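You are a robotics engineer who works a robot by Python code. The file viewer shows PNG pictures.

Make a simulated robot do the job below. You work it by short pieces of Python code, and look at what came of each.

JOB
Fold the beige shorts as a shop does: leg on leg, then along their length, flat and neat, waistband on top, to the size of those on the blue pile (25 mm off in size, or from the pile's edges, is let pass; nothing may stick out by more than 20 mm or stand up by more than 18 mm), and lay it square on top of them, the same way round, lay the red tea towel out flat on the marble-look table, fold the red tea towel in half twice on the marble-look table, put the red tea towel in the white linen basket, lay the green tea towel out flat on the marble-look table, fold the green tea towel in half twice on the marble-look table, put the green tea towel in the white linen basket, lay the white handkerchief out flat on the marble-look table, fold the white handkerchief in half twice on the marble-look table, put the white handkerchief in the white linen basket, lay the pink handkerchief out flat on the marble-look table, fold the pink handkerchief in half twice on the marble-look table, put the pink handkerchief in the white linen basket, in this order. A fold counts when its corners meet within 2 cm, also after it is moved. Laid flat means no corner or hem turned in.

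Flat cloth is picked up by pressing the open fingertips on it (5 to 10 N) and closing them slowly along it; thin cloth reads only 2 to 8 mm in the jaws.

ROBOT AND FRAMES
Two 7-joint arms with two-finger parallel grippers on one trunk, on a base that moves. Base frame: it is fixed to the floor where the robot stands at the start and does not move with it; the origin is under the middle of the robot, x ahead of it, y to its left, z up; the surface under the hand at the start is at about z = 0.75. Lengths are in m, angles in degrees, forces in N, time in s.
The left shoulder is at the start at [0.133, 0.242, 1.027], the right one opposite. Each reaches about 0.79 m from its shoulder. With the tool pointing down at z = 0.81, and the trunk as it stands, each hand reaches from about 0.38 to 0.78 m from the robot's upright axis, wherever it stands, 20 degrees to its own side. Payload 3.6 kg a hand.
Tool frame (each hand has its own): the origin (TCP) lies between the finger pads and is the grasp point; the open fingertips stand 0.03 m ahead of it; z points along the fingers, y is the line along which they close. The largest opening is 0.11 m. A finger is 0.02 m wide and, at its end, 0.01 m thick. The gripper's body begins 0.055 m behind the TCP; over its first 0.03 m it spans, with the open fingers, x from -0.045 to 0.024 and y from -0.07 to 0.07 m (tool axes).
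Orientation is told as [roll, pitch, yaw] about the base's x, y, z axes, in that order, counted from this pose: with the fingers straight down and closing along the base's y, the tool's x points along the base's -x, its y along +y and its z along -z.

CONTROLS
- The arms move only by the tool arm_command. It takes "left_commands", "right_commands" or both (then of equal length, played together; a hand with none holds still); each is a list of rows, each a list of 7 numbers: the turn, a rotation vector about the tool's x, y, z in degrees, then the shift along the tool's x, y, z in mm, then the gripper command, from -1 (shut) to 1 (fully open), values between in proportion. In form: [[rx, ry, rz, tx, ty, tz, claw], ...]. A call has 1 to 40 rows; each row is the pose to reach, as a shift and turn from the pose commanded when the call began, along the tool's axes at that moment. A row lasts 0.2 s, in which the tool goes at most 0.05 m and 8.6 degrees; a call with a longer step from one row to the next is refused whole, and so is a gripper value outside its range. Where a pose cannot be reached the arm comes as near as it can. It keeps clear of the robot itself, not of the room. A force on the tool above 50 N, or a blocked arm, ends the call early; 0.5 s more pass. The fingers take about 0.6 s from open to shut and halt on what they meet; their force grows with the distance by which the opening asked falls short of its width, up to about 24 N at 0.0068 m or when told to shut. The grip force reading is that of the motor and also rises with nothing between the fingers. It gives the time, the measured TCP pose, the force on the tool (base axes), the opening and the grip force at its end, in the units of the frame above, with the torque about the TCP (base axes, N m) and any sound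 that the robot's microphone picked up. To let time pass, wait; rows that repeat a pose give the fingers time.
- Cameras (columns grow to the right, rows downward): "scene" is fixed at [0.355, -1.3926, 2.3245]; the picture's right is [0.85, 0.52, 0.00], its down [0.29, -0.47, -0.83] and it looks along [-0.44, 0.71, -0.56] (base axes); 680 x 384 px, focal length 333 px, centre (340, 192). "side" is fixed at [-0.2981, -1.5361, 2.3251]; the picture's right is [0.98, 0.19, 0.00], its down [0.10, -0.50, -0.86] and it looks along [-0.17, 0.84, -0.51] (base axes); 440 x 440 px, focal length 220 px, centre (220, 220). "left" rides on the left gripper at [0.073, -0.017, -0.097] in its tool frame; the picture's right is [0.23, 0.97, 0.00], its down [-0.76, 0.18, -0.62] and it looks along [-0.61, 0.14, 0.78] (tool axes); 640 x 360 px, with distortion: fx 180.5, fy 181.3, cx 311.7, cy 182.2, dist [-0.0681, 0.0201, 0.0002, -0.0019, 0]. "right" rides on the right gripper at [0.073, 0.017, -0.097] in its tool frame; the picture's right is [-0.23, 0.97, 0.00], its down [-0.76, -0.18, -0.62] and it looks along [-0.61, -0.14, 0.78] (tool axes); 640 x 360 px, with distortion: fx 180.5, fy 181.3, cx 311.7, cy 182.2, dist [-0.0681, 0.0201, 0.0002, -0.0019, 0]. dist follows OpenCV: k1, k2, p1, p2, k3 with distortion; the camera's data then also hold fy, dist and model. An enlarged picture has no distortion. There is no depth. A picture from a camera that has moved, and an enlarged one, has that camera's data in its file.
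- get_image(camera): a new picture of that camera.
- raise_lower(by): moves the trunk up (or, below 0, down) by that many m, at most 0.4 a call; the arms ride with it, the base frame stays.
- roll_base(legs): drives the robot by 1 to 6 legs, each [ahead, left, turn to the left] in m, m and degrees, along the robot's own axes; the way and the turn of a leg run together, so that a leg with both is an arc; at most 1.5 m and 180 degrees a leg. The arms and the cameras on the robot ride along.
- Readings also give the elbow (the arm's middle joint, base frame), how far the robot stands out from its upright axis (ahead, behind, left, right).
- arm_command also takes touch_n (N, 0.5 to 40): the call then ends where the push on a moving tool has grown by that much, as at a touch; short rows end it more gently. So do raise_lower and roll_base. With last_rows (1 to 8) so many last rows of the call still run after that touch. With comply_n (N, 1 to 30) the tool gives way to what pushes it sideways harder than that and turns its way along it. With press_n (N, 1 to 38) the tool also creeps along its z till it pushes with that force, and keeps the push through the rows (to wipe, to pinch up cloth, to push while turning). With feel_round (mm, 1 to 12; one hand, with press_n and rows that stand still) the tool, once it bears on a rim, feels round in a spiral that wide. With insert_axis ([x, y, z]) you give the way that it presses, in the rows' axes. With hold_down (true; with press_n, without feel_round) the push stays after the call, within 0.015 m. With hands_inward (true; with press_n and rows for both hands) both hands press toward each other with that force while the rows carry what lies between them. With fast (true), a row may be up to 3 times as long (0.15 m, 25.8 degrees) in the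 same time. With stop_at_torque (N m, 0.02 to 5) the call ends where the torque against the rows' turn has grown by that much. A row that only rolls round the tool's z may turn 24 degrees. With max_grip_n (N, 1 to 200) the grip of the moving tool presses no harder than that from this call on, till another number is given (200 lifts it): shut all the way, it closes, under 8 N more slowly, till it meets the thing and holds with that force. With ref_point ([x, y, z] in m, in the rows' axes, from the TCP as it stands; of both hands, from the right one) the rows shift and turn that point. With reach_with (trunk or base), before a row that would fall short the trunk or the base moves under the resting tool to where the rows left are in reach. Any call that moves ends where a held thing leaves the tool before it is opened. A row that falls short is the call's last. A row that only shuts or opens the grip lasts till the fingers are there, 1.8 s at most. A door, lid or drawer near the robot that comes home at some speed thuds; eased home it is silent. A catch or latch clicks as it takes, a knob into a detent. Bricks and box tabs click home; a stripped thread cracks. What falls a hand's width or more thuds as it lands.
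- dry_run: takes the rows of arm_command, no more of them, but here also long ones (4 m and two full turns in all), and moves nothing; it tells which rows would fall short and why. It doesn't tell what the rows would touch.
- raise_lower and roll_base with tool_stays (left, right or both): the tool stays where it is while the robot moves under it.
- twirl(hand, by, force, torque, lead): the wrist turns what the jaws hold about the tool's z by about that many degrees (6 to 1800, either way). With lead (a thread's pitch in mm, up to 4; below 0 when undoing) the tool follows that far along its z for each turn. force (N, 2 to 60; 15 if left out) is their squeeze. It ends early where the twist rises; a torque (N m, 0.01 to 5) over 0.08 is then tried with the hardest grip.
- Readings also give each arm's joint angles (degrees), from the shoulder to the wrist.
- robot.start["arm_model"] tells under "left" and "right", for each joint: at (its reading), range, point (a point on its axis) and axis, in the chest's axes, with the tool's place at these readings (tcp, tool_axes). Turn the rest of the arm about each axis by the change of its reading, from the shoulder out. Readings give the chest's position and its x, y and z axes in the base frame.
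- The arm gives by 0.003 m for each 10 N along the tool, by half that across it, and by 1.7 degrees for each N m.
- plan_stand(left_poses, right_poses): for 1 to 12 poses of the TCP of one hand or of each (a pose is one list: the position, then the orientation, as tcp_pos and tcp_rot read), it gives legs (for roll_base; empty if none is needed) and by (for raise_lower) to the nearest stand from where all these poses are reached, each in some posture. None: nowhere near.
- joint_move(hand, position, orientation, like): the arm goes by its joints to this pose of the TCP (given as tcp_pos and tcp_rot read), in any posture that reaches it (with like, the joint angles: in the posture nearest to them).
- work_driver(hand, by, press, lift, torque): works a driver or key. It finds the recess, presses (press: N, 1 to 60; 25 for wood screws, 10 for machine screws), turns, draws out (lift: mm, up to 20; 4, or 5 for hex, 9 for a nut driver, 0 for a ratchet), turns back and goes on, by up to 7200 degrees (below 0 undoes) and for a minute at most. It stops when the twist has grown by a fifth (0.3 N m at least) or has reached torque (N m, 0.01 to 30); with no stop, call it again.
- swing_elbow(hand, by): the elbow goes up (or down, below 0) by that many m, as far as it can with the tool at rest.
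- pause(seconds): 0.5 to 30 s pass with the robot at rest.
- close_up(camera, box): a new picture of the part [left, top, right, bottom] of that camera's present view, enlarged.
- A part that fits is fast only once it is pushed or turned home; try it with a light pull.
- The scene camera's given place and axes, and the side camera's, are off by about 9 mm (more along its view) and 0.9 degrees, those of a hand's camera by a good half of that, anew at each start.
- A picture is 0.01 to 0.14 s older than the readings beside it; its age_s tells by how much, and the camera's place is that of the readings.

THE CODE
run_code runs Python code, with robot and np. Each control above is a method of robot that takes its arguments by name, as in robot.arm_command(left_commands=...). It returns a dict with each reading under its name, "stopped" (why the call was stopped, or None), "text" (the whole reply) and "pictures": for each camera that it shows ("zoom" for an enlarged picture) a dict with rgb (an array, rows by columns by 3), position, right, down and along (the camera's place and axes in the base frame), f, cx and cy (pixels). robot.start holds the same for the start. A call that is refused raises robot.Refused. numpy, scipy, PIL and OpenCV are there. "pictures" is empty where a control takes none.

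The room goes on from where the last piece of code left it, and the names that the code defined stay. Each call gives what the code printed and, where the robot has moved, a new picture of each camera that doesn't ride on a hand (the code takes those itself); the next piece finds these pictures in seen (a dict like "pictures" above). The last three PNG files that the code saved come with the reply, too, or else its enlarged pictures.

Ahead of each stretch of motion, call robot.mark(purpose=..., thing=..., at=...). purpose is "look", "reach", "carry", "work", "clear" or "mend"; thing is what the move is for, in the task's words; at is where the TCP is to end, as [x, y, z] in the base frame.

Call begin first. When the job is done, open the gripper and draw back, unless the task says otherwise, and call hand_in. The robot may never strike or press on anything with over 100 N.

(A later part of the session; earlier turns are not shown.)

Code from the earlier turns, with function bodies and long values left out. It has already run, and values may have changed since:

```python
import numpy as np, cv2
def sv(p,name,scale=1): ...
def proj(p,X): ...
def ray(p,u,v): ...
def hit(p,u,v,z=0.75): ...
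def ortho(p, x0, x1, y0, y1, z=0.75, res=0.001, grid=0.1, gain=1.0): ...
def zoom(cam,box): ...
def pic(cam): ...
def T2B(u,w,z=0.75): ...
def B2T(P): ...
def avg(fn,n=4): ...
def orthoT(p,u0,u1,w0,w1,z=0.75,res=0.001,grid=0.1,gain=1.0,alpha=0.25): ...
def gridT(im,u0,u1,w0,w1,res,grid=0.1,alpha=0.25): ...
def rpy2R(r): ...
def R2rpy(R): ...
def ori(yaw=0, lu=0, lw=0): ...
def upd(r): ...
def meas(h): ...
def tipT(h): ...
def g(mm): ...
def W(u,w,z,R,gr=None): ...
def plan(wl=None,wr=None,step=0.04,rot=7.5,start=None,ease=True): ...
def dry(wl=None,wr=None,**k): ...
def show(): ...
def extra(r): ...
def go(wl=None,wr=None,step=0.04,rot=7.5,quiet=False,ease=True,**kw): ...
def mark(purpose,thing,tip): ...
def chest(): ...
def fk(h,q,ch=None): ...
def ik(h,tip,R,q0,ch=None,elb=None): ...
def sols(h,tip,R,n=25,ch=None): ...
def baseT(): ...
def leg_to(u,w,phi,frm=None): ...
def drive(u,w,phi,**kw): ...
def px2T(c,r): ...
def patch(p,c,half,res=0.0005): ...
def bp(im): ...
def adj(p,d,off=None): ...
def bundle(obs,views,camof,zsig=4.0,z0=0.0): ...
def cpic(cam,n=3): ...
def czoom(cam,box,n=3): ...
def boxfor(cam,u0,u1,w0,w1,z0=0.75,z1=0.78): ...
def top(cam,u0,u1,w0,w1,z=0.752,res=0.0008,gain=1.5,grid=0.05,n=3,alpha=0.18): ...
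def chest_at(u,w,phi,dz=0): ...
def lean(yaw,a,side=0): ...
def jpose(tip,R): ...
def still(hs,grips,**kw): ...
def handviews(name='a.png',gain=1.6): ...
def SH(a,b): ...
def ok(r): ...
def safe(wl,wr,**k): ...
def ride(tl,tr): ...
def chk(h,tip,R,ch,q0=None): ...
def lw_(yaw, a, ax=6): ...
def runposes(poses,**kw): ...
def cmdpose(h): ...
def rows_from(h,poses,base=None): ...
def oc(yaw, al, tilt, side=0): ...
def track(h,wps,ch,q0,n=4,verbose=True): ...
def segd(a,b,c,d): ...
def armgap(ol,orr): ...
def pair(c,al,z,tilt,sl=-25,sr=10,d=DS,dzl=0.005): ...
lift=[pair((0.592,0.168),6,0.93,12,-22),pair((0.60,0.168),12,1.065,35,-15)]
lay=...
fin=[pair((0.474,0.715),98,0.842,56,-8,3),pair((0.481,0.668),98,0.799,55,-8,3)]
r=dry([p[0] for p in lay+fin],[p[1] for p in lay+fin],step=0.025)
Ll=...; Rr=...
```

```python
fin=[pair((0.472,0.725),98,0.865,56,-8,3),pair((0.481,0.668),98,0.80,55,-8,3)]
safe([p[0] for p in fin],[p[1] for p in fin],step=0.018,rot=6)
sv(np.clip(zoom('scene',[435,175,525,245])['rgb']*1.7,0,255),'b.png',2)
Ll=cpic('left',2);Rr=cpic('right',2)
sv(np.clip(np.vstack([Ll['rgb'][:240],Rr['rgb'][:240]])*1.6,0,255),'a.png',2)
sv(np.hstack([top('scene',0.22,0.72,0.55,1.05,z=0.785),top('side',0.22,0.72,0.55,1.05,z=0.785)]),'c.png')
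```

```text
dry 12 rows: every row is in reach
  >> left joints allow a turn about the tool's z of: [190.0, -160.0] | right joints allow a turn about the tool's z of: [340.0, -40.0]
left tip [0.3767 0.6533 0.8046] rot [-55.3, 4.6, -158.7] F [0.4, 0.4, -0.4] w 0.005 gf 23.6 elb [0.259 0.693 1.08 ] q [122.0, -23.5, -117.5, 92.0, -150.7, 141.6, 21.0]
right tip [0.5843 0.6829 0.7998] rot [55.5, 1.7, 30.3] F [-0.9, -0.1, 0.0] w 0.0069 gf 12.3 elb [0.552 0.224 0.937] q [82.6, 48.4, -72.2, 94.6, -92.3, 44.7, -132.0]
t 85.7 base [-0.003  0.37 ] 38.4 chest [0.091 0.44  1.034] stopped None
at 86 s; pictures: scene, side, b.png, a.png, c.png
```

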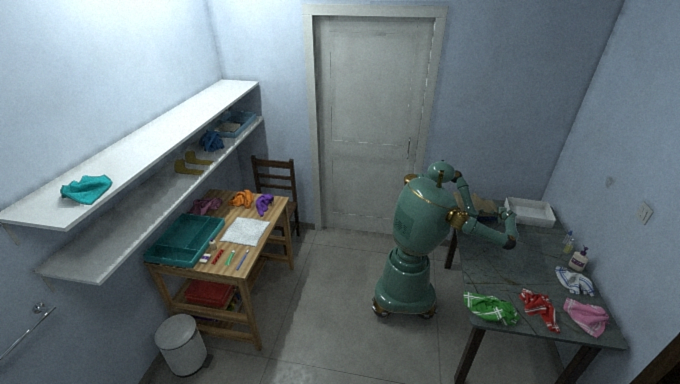

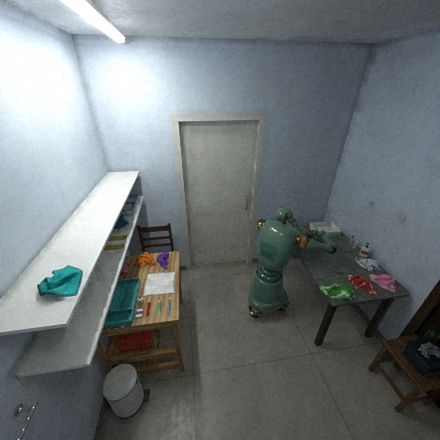

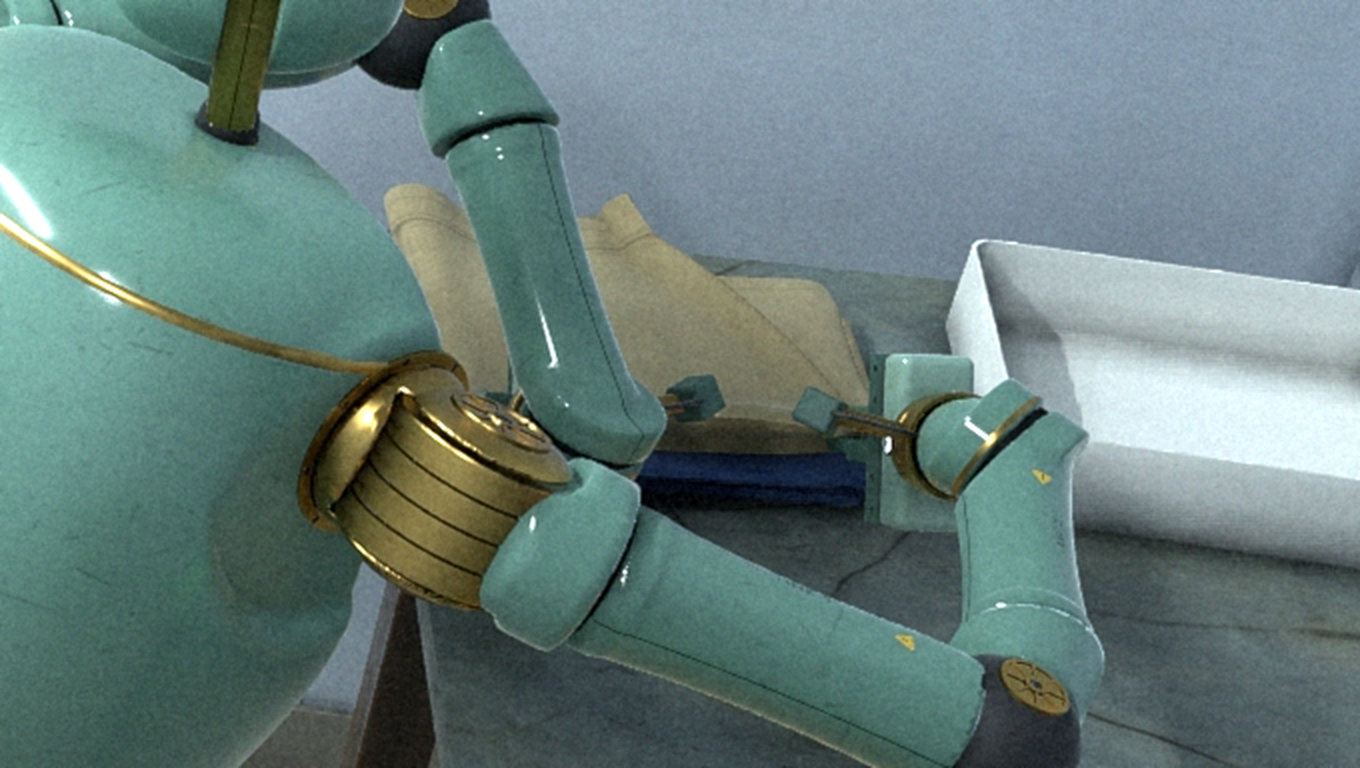

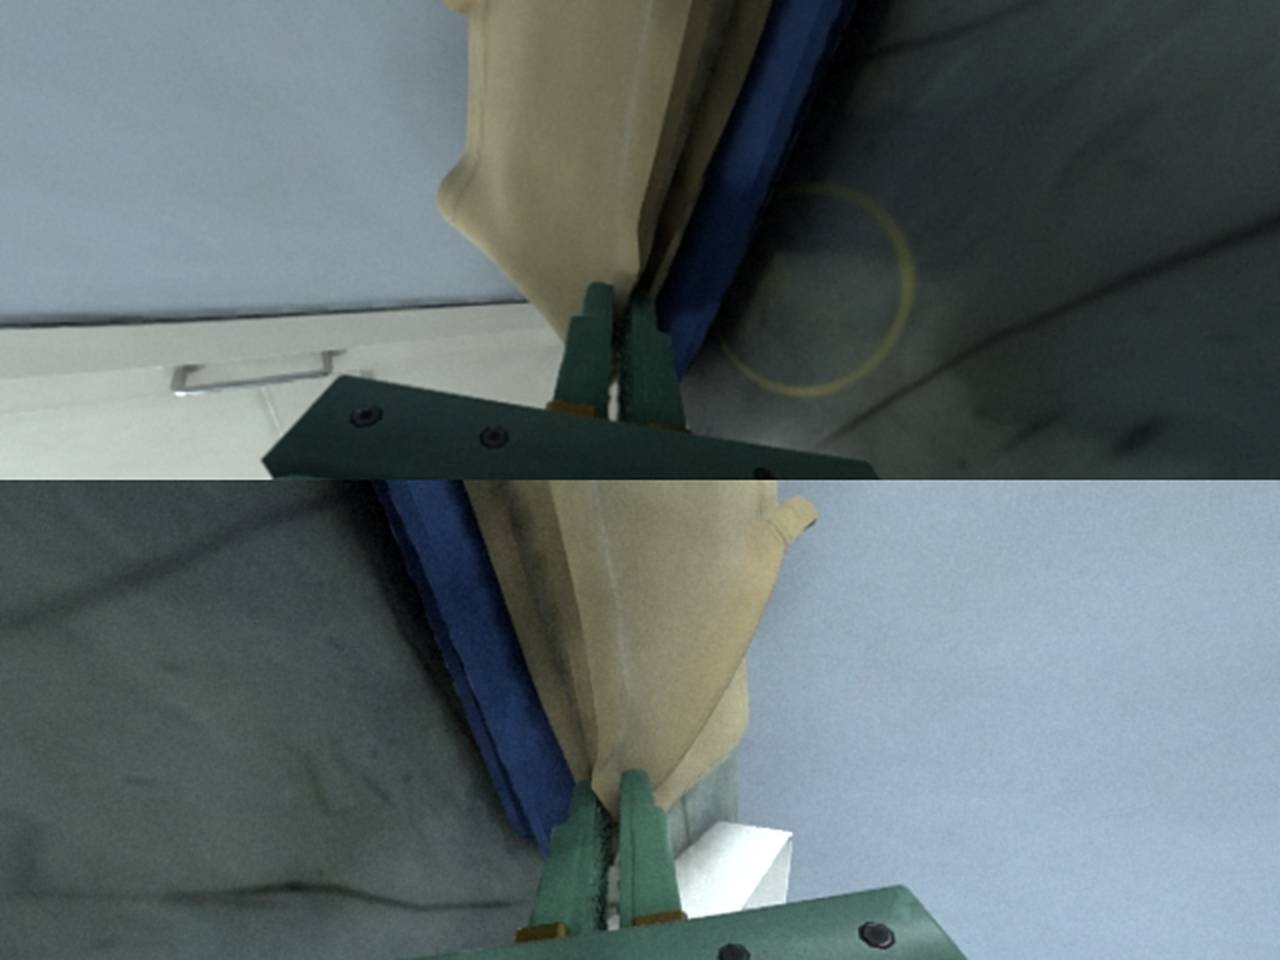

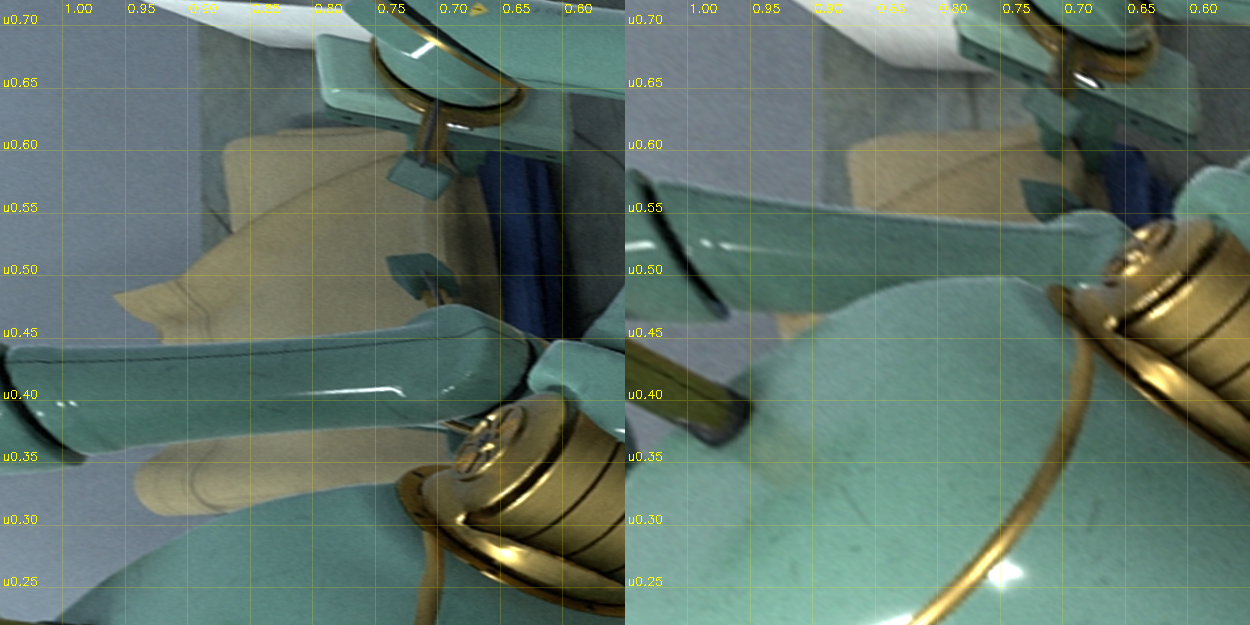

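```python
RLc=oc(90,98,50,-10); RRc=oc(-90,98,55,3)
wl=[W(0.377,0.641,0.800,RLc),W(0.378,0.637,0.800,RLc,g(22)),W(0.378,0.618,0.812,oc(90,98,42,-12),g(26)),W(0.39,0.66,0.93,oc(90,85,5,-15),g(50))]
wr=[W(0.586,0.674,0.797,RRc),W(0.587,0.670,0.797,RRc,g(24)),W(0.591,0.640,0.808,RRc,g(28)),W(0.60,0.70,0.95,oc(-60,98,15,3),g(50))]
r=dry(wl,wr,step=[0.008,0.008,0.012,0.04])
if ok(r):
    mark('carry','beige shorts',(0.586,0.674,0.797))
    go(wl[:1],wr[:1],step=0.006,quiet=True)
    mark('clear','beige shorts',(0.60,0.70,0.95))
    go(wl[1:],wr[1:],step=[0.002,0.012,0.04])
    sv(np.clip(zoom('scene',[435,175,525,245])['rgb']*1.7,0,255),'b.png',2)
    Ll=cpic('left',2);Rr=cpic('right',2)
    sv(np.clip(np.vstack([Ll['rgb'][:240],Rr['rgb'][:240]])*1.6,0,255),'a.png',2)
    sv(np.hstack([orthoT(p,0.22,0.72,0.55,1.05,z=0.785,res=0.0008,gain=1.6,grid=0.05,alpha=0.12) for p in(Ll,Rr)]),'c.png')
```

```text
dry 13 rows: every row is in reach
  >> left joints allow a turn about the tool's z of: [200.0, -150.0] | right joints allow a turn about the tool's z of: [310.0, -30.0]
  >> left joints allow a turn about the tool's z of: [190.0, -180.0] | right joints allow a turn about the tool's z of: [360.0, 0.0]
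left tip [0.389  0.6599 0.9297] rot [-5.4, 14.8, -166.5] F [-0.3, 0.6, -0.2] w 0.051 gf 0.0 elb [0.159 0.871 1.087] q [118.5, 15.1, -78.7, 109.9, -129.7, 116.0, 12.1]
right tip [0.6    0.6998 0.9495] rot [14.3, -5.0, 57.6] F [0.1, -0.2, -0.1] w 0.0489 gf 0.0 elb [0.537 0.372 1.109] q [124.4, 22.0, -92.9, 62.1, -103.7, 104.4, -171.4]
t 91.1 base [-0.003  0.37 ] 38.4 chest [0.091 0.44  1.034] stopped None
at 91 s; pictures: scene, side, b.png, a.png, c.png
```

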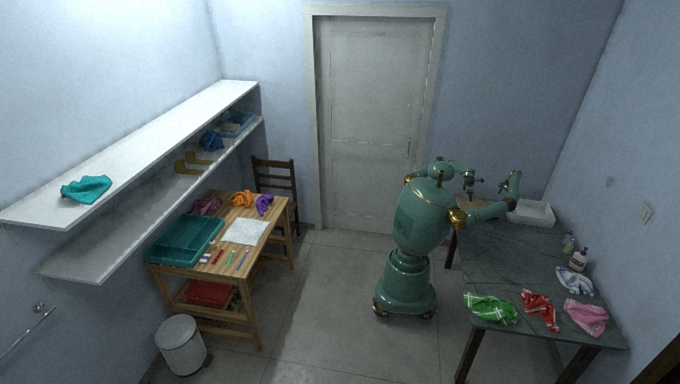

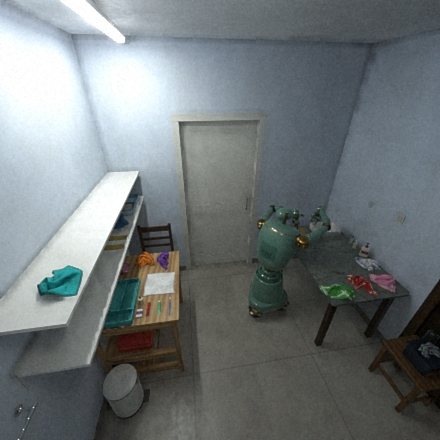

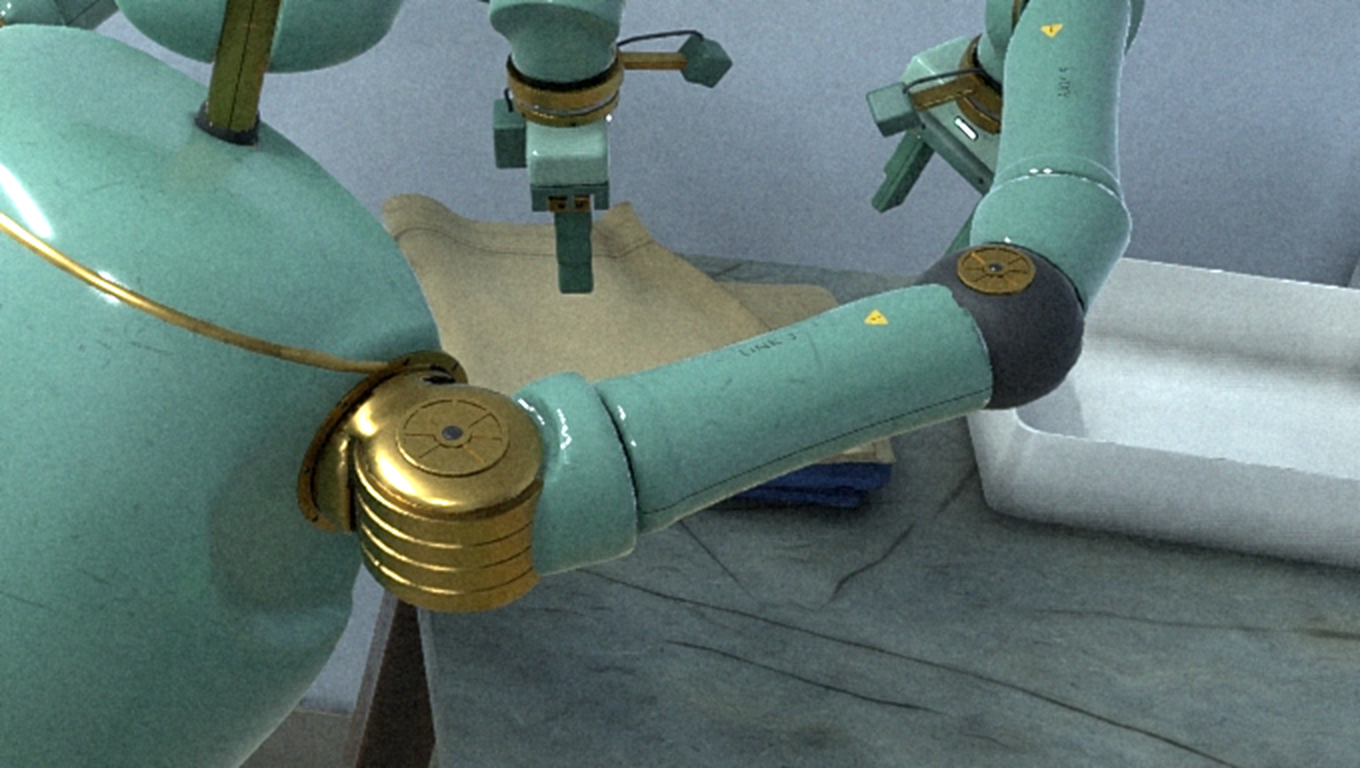

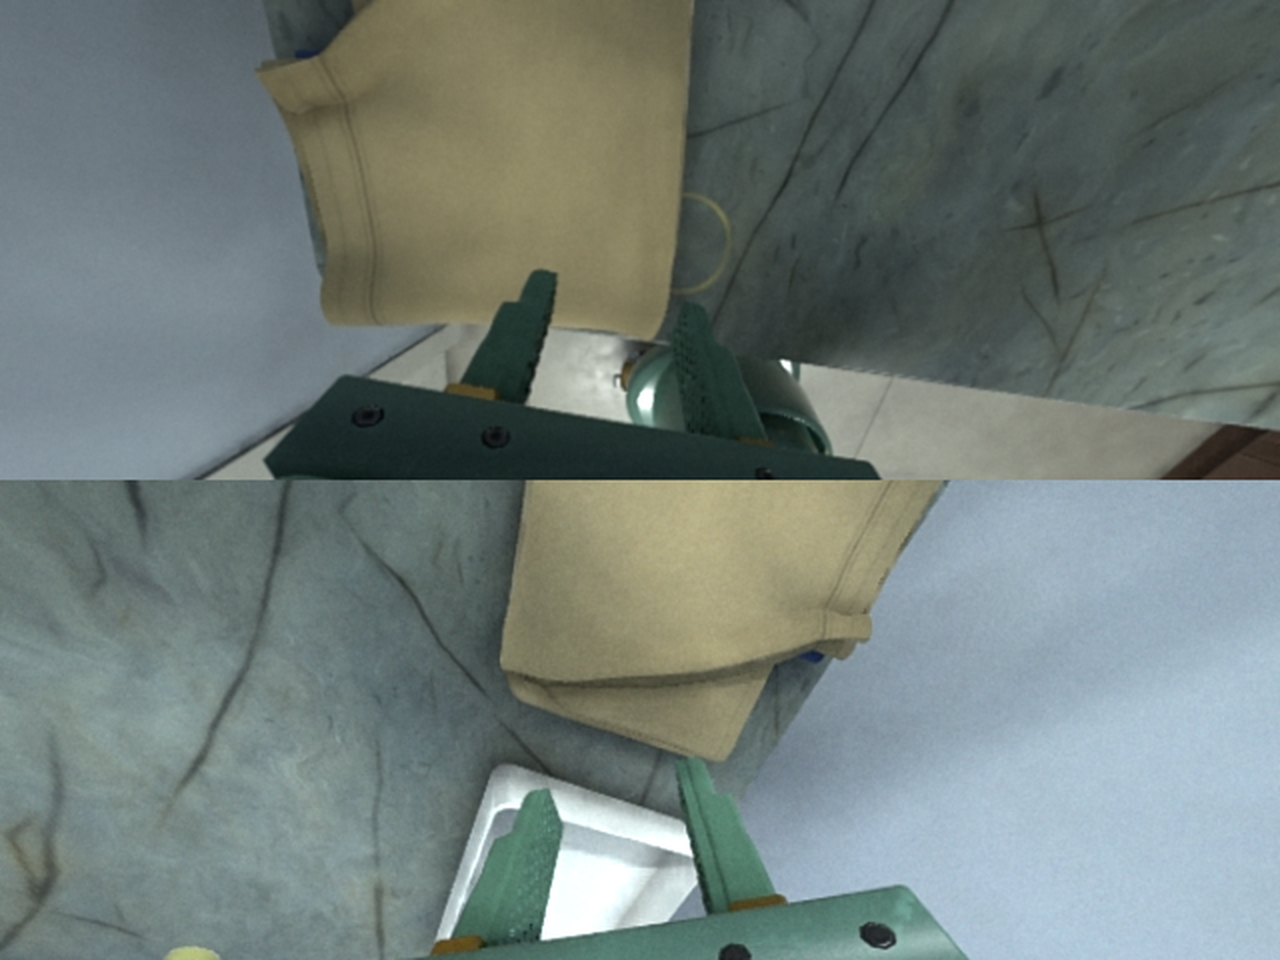

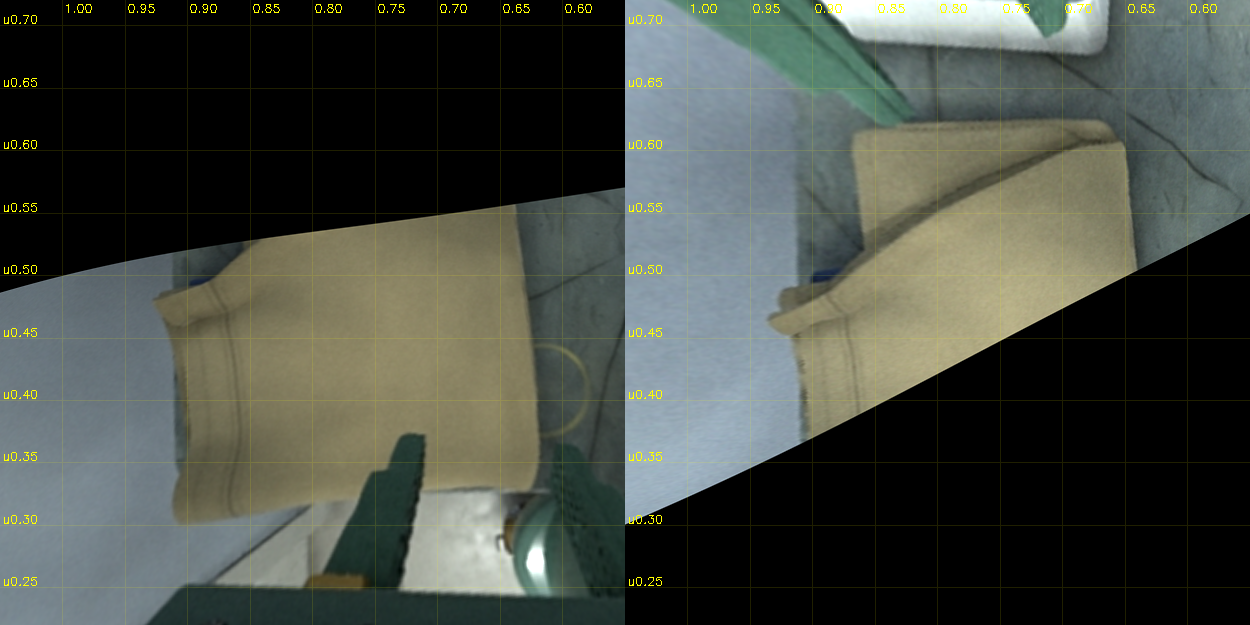

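```python
def tri(pairs):
    A=np.zeros((3,3));b=np.zeros(3);L_=[]
    for p,uv in pairs:
        d=ray(p,*uv);o=np.asarray(p['position']);M=np.eye(3)-np.outer(d,d);A+=M;b+=M@o;L_.append((M,o))
    X=np.linalg.solve(A,b); return np.round(B2T(X),4),np.round([np.linalg.norm(M@(X-o))*1000 for M,o in L_],1)
Sz=czoom('scene',[450,185,505,216],6)
zl=czoom('left',[110,10,270,180],3); zr=czoom('right',[360,10,480,100],3)
sv(np.clip(Sz['rgb']*1.8,0,255),'a.png',2); sv(np.clip(zl['rgb']*1.8,0,255),'b.png',2); sv(np.clip(zr['rgb']*1.5,0,255),'c.png',2)
```

```text
at 91 s; pictures: a.png, b.png, c.png
```

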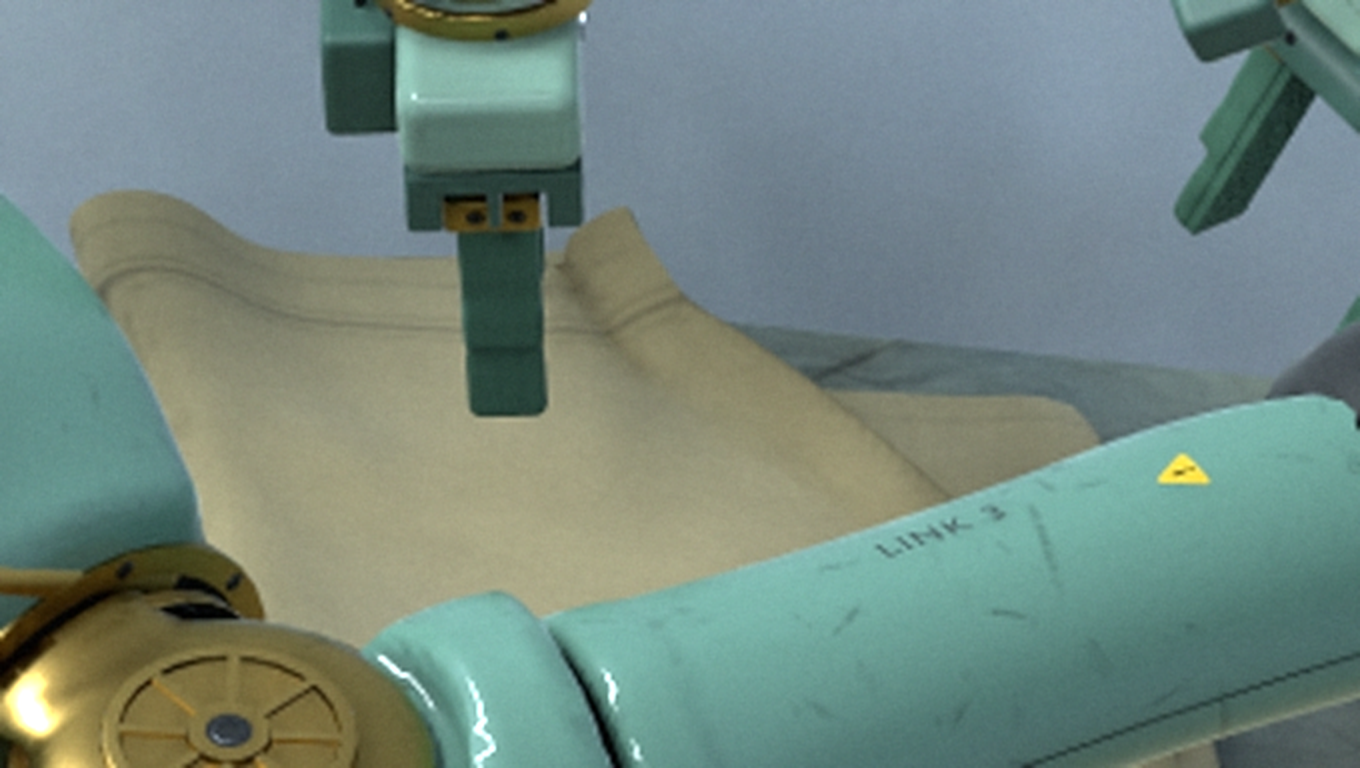

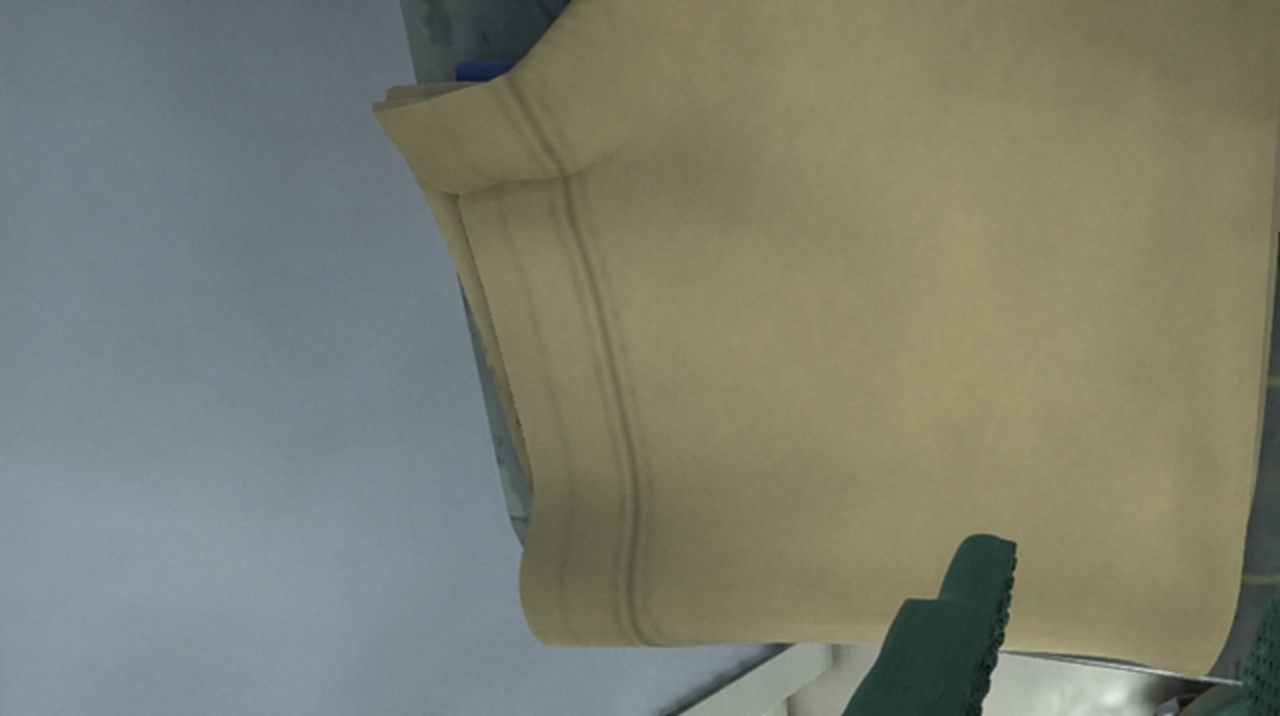

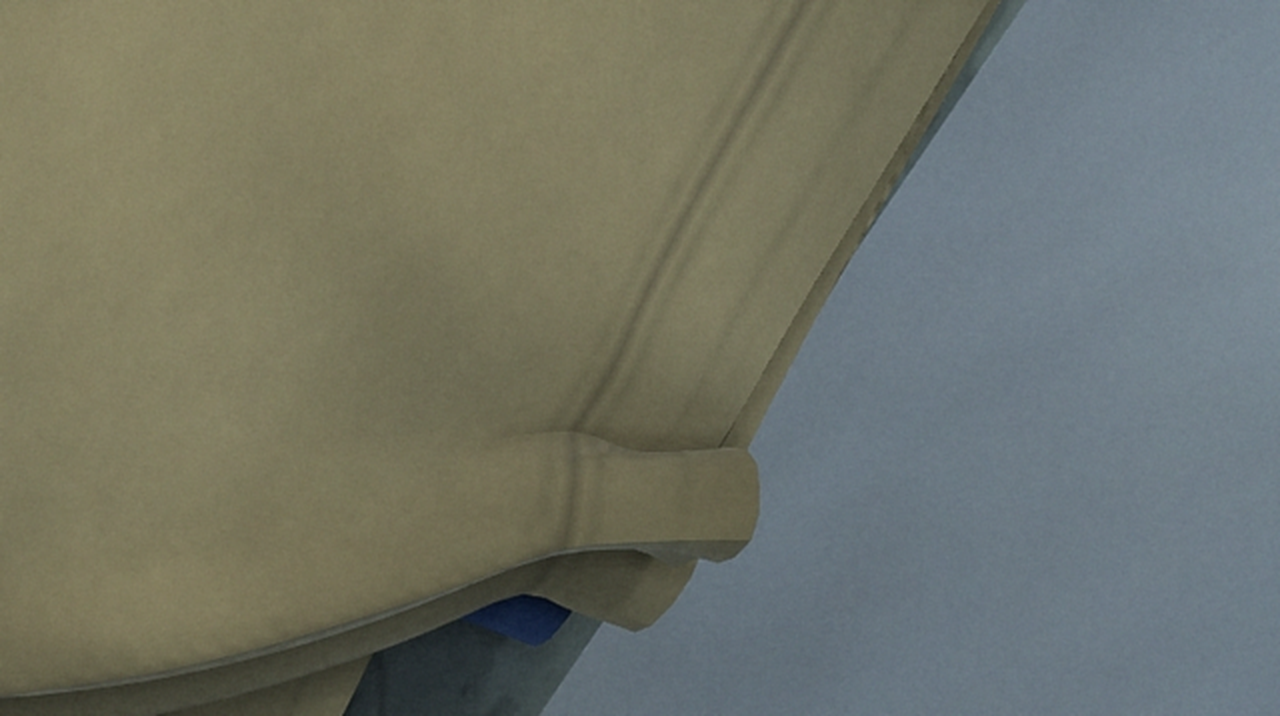

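```python
h2=lambda a,b:(a/2,b/2)
print('corner',tri([(Sz,h2(627,207)),(zl,h2(373,104)),(zr,h2(750,540))]))
print('seam end',tri([(Sz,h2(685,296)),(zl,h2(505,76)),(zr,h2(567,552))]))
print('seam valley',tri([(Sz,h2(610,333)),(zl,h2(566,178)),(zr,h2(578,432))]))
for nm,uv in[('tube top',(130,190)),('band flat',(400,257))]:
    print(nm,[np.round(B2T(hit(Sz,*h2(*uv),z=z)),3) for z in(0.785,0.795,0.805,0.815)])
for nm,uv in[('tube top',(520,595)),('band flat',(505,370))]:
    print(nm,[np.round(B2T(hit(zl,*h2(*uv),z=z)),3) for z in(0.785,0.795,0.805,0.815)])
```

```text
corner (array([0.4733, 0.8991, 0.8183]), array([1.4, 2.4, 2.4]))
seam end (array([0.4895, 0.87  , 0.8056]), array([0.8, 2.5, 2.8]))
seam valley (array([0.4692, 0.8676, 0.79  ]), array([0.4, 2.7, 3.1]))
tube top [array([0.327, 0.928, 0.785]), array([0.324, 0.912, 0.795]), array([0.321, 0.897, 0.805]), array([0.318, 0.882, 0.815])]
band flat [array([0.41 , 0.905, 0.785]), array([0.406, 0.89 , 0.795]), array([0.402, 0.875, 0.805]), array([0.399, 0.86 , 0.815])]
tube top [array([0.32 , 0.911, 0.785]), array([0.324, 0.903, 0.795]), array([0.327, 0.894, 0.805]), array([0.331, 0.885, 0.815])]
band flat [array([0.406, 0.9  , 0.785]), array([0.407, 0.892, 0.795]), array([0.408, 0.884, 0.805]), array([0.408, 0.875, 0.815])]
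at 91 s; pictures: none, as the robot has not moved
```

```python
RI=ori(188,0,0); RI2=ori(188,6,4)
wl=[W(0.335,0.84,0.86,RI,g(26)),W(0.323,0.868,0.812,RI,g(26)),W(0.323,0.868,0.792,RI,g(26))]
w2=[W(0.33,0.868,0.825,RI,g(26)),W(0.42,0.875,0.815,RI2,g(14)),W(0.44,0.877,0.794,RI2,g(14)),W(0.483,0.883,0.793,RI2,g(14))]
r=dry(wl+w2,None)
if ok(r):
    mark('work','beige shorts',(0.323,0.868,0.785))
    go(wl,None,step=[0.045,0.03,0.012],quiet=True)
    still(['left'],[g(26)]*7,press_n=12); show()
    mark('work','beige shorts',(0.483,0.883,0.79))
    go(w2[:2],None,step=[0.025,0.035])
    Sz=czoom('scene',[450,185,505,216],4); zr=czoom('right',[330,0,500,130],2); Ll=cpic('left',2)
    sv(np.clip(Sz['rgb']*1.8,0,255),'a.png',2); sv(np.clip(Ll['rgb']*1.8,0,255),'b.png',2)
```

```text
dry 13 rows: every row is in reach
  >> left joints allow a turn about the tool's z of: [170.0, -200.0]
  >> left_mean force: [-0.55, 0.17, 10.15] | right_mean force: [0.0, -0.05, -0.18] | left joints allow a turn about the tool's z of: [170.0, -200.0]
left tip [0.3231 0.8672 0.7922] rot [0.3, 0.2, -152.0] F [-0.5, 0.1, 11.1] w 0.0259 gf 0.1 elb [0.041 0.942 1.017] q [105.9, 40.6, -89.4, 99.4, -126.4, 108.0, -6.1]
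right tip [0.5998 0.6991 0.9494] rot [14.3, -5.0, 57.6] F [0.0, -0.1, -0.1] w 0.0489 gf 0.0 elb [0.537 0.372 1.109] q [124.3, 21.9, -92.9, 62.1, -103.7, 104.3, -171.4]
t 95.3 base [-0.003  0.37 ] 38.4 chest [0.09  0.439 1.034] stopped None
  >> left joints allow a turn about the tool's z of: [170.0, -200.0]
left tip [0.4199 0.8749 0.8128] rot [-3.2, 6.2, -152.0] F [-0.4, 0.0, 0.0] w 0.0134 gf 0.0 elb [0.113 0.912 1.028] q [108.3, 26.6, -89.0, 81.2, -128.7, 104.6, -8.5]
right tip [0.6004 0.6997 0.9494] rot [14.3, -5.0, 57.6] F [0.1, 0.1, -0.1] w 0.0489 gf 0.0 elb [0.537 0.372 1.109] q [124.4, 21.9, -92.9, 62.1, -103.7, 104.4, -171.4]
t 96.7 base [-0.003  0.37 ] 38.4 chest [0.091 0.44  1.034] stopped None
at 97 s; pictures: scene, side, a.png, b.png
```

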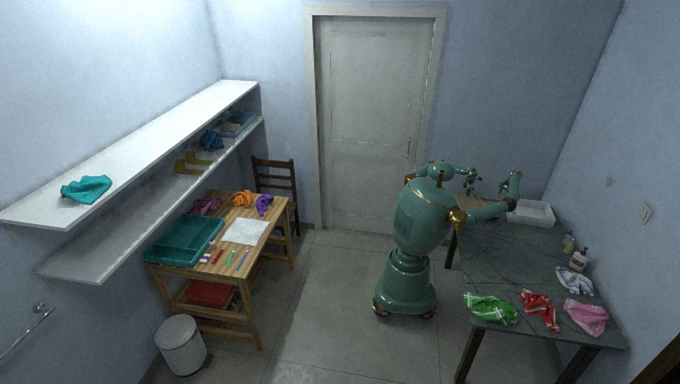

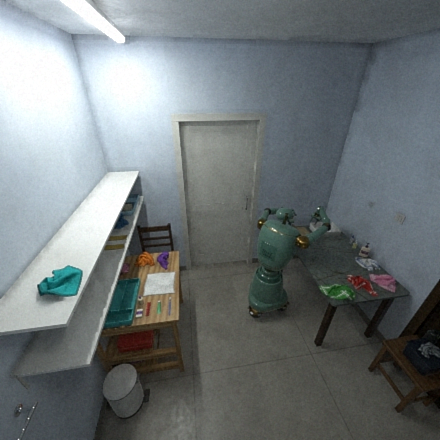

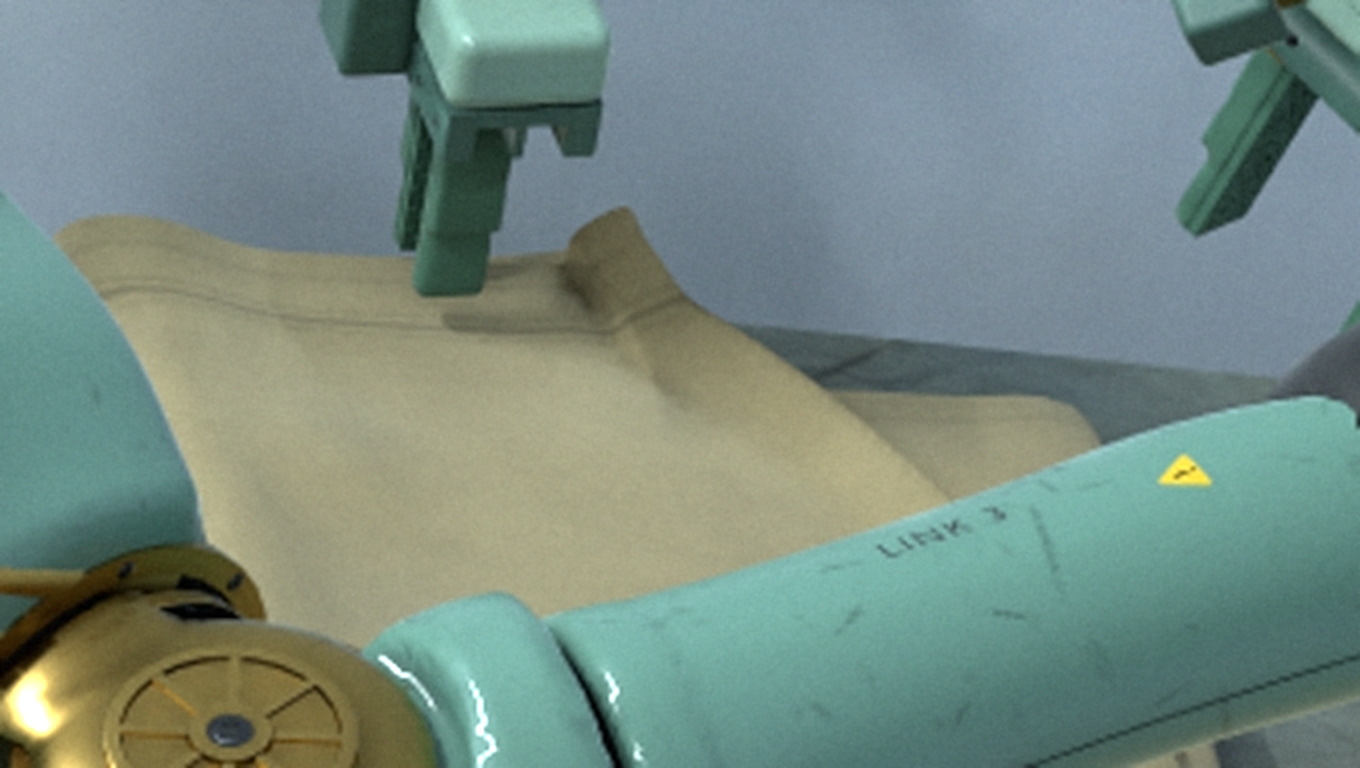

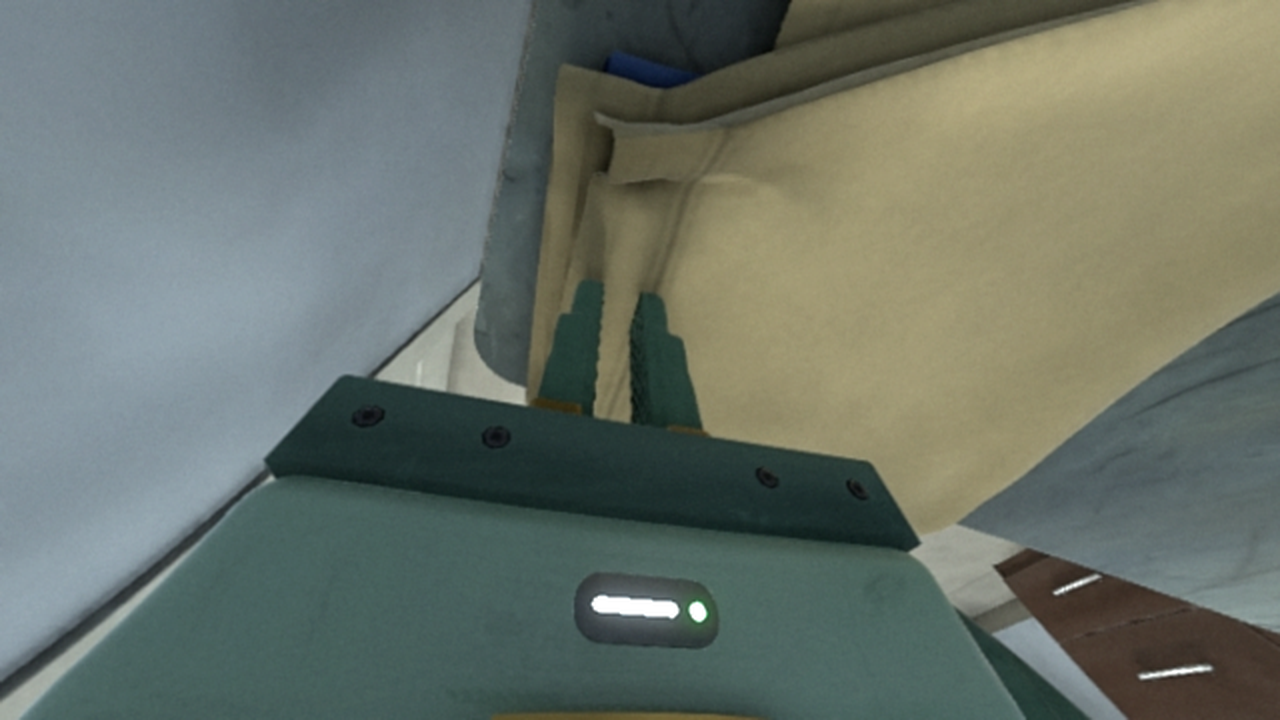

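```python
RI3=ori(188,2,0)
w2=[W(0.44,0.878,0.799,RI3,g(10)),W(0.482,0.884,0.797,RI3,g(10))]
mark('work','beige shorts',(0.483,0.883,0.79))
safe(w2,None,step=[0.015,0.01])
still(['left'],[g(10)]*8,press_n=14); show()
go([W(0.478,0.878,0.825,RI3,g(10)),W(0.43,0.80,0.87,RI3,g(40))],None,step=[0.02,0.035])
Sz=czoom('scene',[450,185,505,216],4); zr=czoom('right',[360,10,480,100],2); Ll=cpic('left',2)
sv(np.clip(Sz['rgb']*1.8,0,255),'a.png',2); sv(np.clip(Ll['rgb']*1.8,0,255),'b.png',2); sv(np.clip(zr['rgb']*1.5,0,255),'c.png',2)
```

```text
dry 7 rows: every row is in reach
  >> left joints allow a turn about the tool's z of: [150.0, -210.0]
left tip [0.4819 0.8835 0.7977] rot [0.3, 2.2, -151.9] F [-0.6, -0.3, 0.0] w 0.0105 gf 0.0 elb [0.185 0.853 1.024] q [107.7, 9.5, -90.6, 47.8, -123.1, 104.8, -25.1]
right tip [0.6004 0.6997 0.9493] rot [14.3, -5.0, 57.6] F [0.0, 0.1, 0.0] w 0.0489 gf 0.1 elb [0.537 0.372 1.109] q [124.3, 21.9, -92.9, 62.1, -103.7, 104.3, -171.4]
t 98.5 base [-0.003  0.37 ] 38.4 chest [0.091 0.44  1.034] stopped None
  >> left_mean force: [-2.29, -1.36, 10.94] | right_mean force: [0.09, 0.13, 0.08] | left joints allow a turn about the tool's z of: [150.0, -210.0]
left tip [0.482  0.884  0.7923] rot [0.1, 2.4, -151.8] F [-2.9, -1.5, 13.8] w 0.0106 gf 0.2 elb [0.186 0.852 1.02 ] q [107.0, 9.3, -90.6, 47.4, -123.2, 104.0, -24.8]
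right tip [0.5993 0.6991 0.95  ] rot [14.3, -5.0, 57.6] F [0.2, 0.2, 0.2] w 0.0489 gf 0.0 elb [0.537 0.372 1.109] q [124.3, 21.9, -92.9, 62.1, -103.7, 104.3, -171.4]
t 100.4 base [-0.003  0.37 ] 38.4 chest [0.089 0.439 1.034] stopped None
  >> left joints allow a turn about the tool's z of: [170.0, -200.0]
left tip [0.4295 0.8009 0.8686] rot [0.1, 2.1, -152.3] F [-0.2, 0.5, 0.0] w 0.0398 gf 0.1 elb [0.146 0.886 1.064] q [115.0, 18.9, -88.6, 80.3, -122.7, 113.2, -6.3]
right tip [0.6001 0.6995 0.9493] rot [14.3, -5.0, 57.6] F [0.0, -0.1, 0.0] w 0.0489 gf 0.1 elb [0.537 0.372 1.109] q [124.3, 21.9, -92.9, 62.1, -103.7, 104.4, -171.4]
t 102.0 base [-0.003  0.37 ] 38.4 chest [0.09  0.44  1.034] stopped None
at 102 s; pictures: scene, side, a.png, b.png, c.png
```

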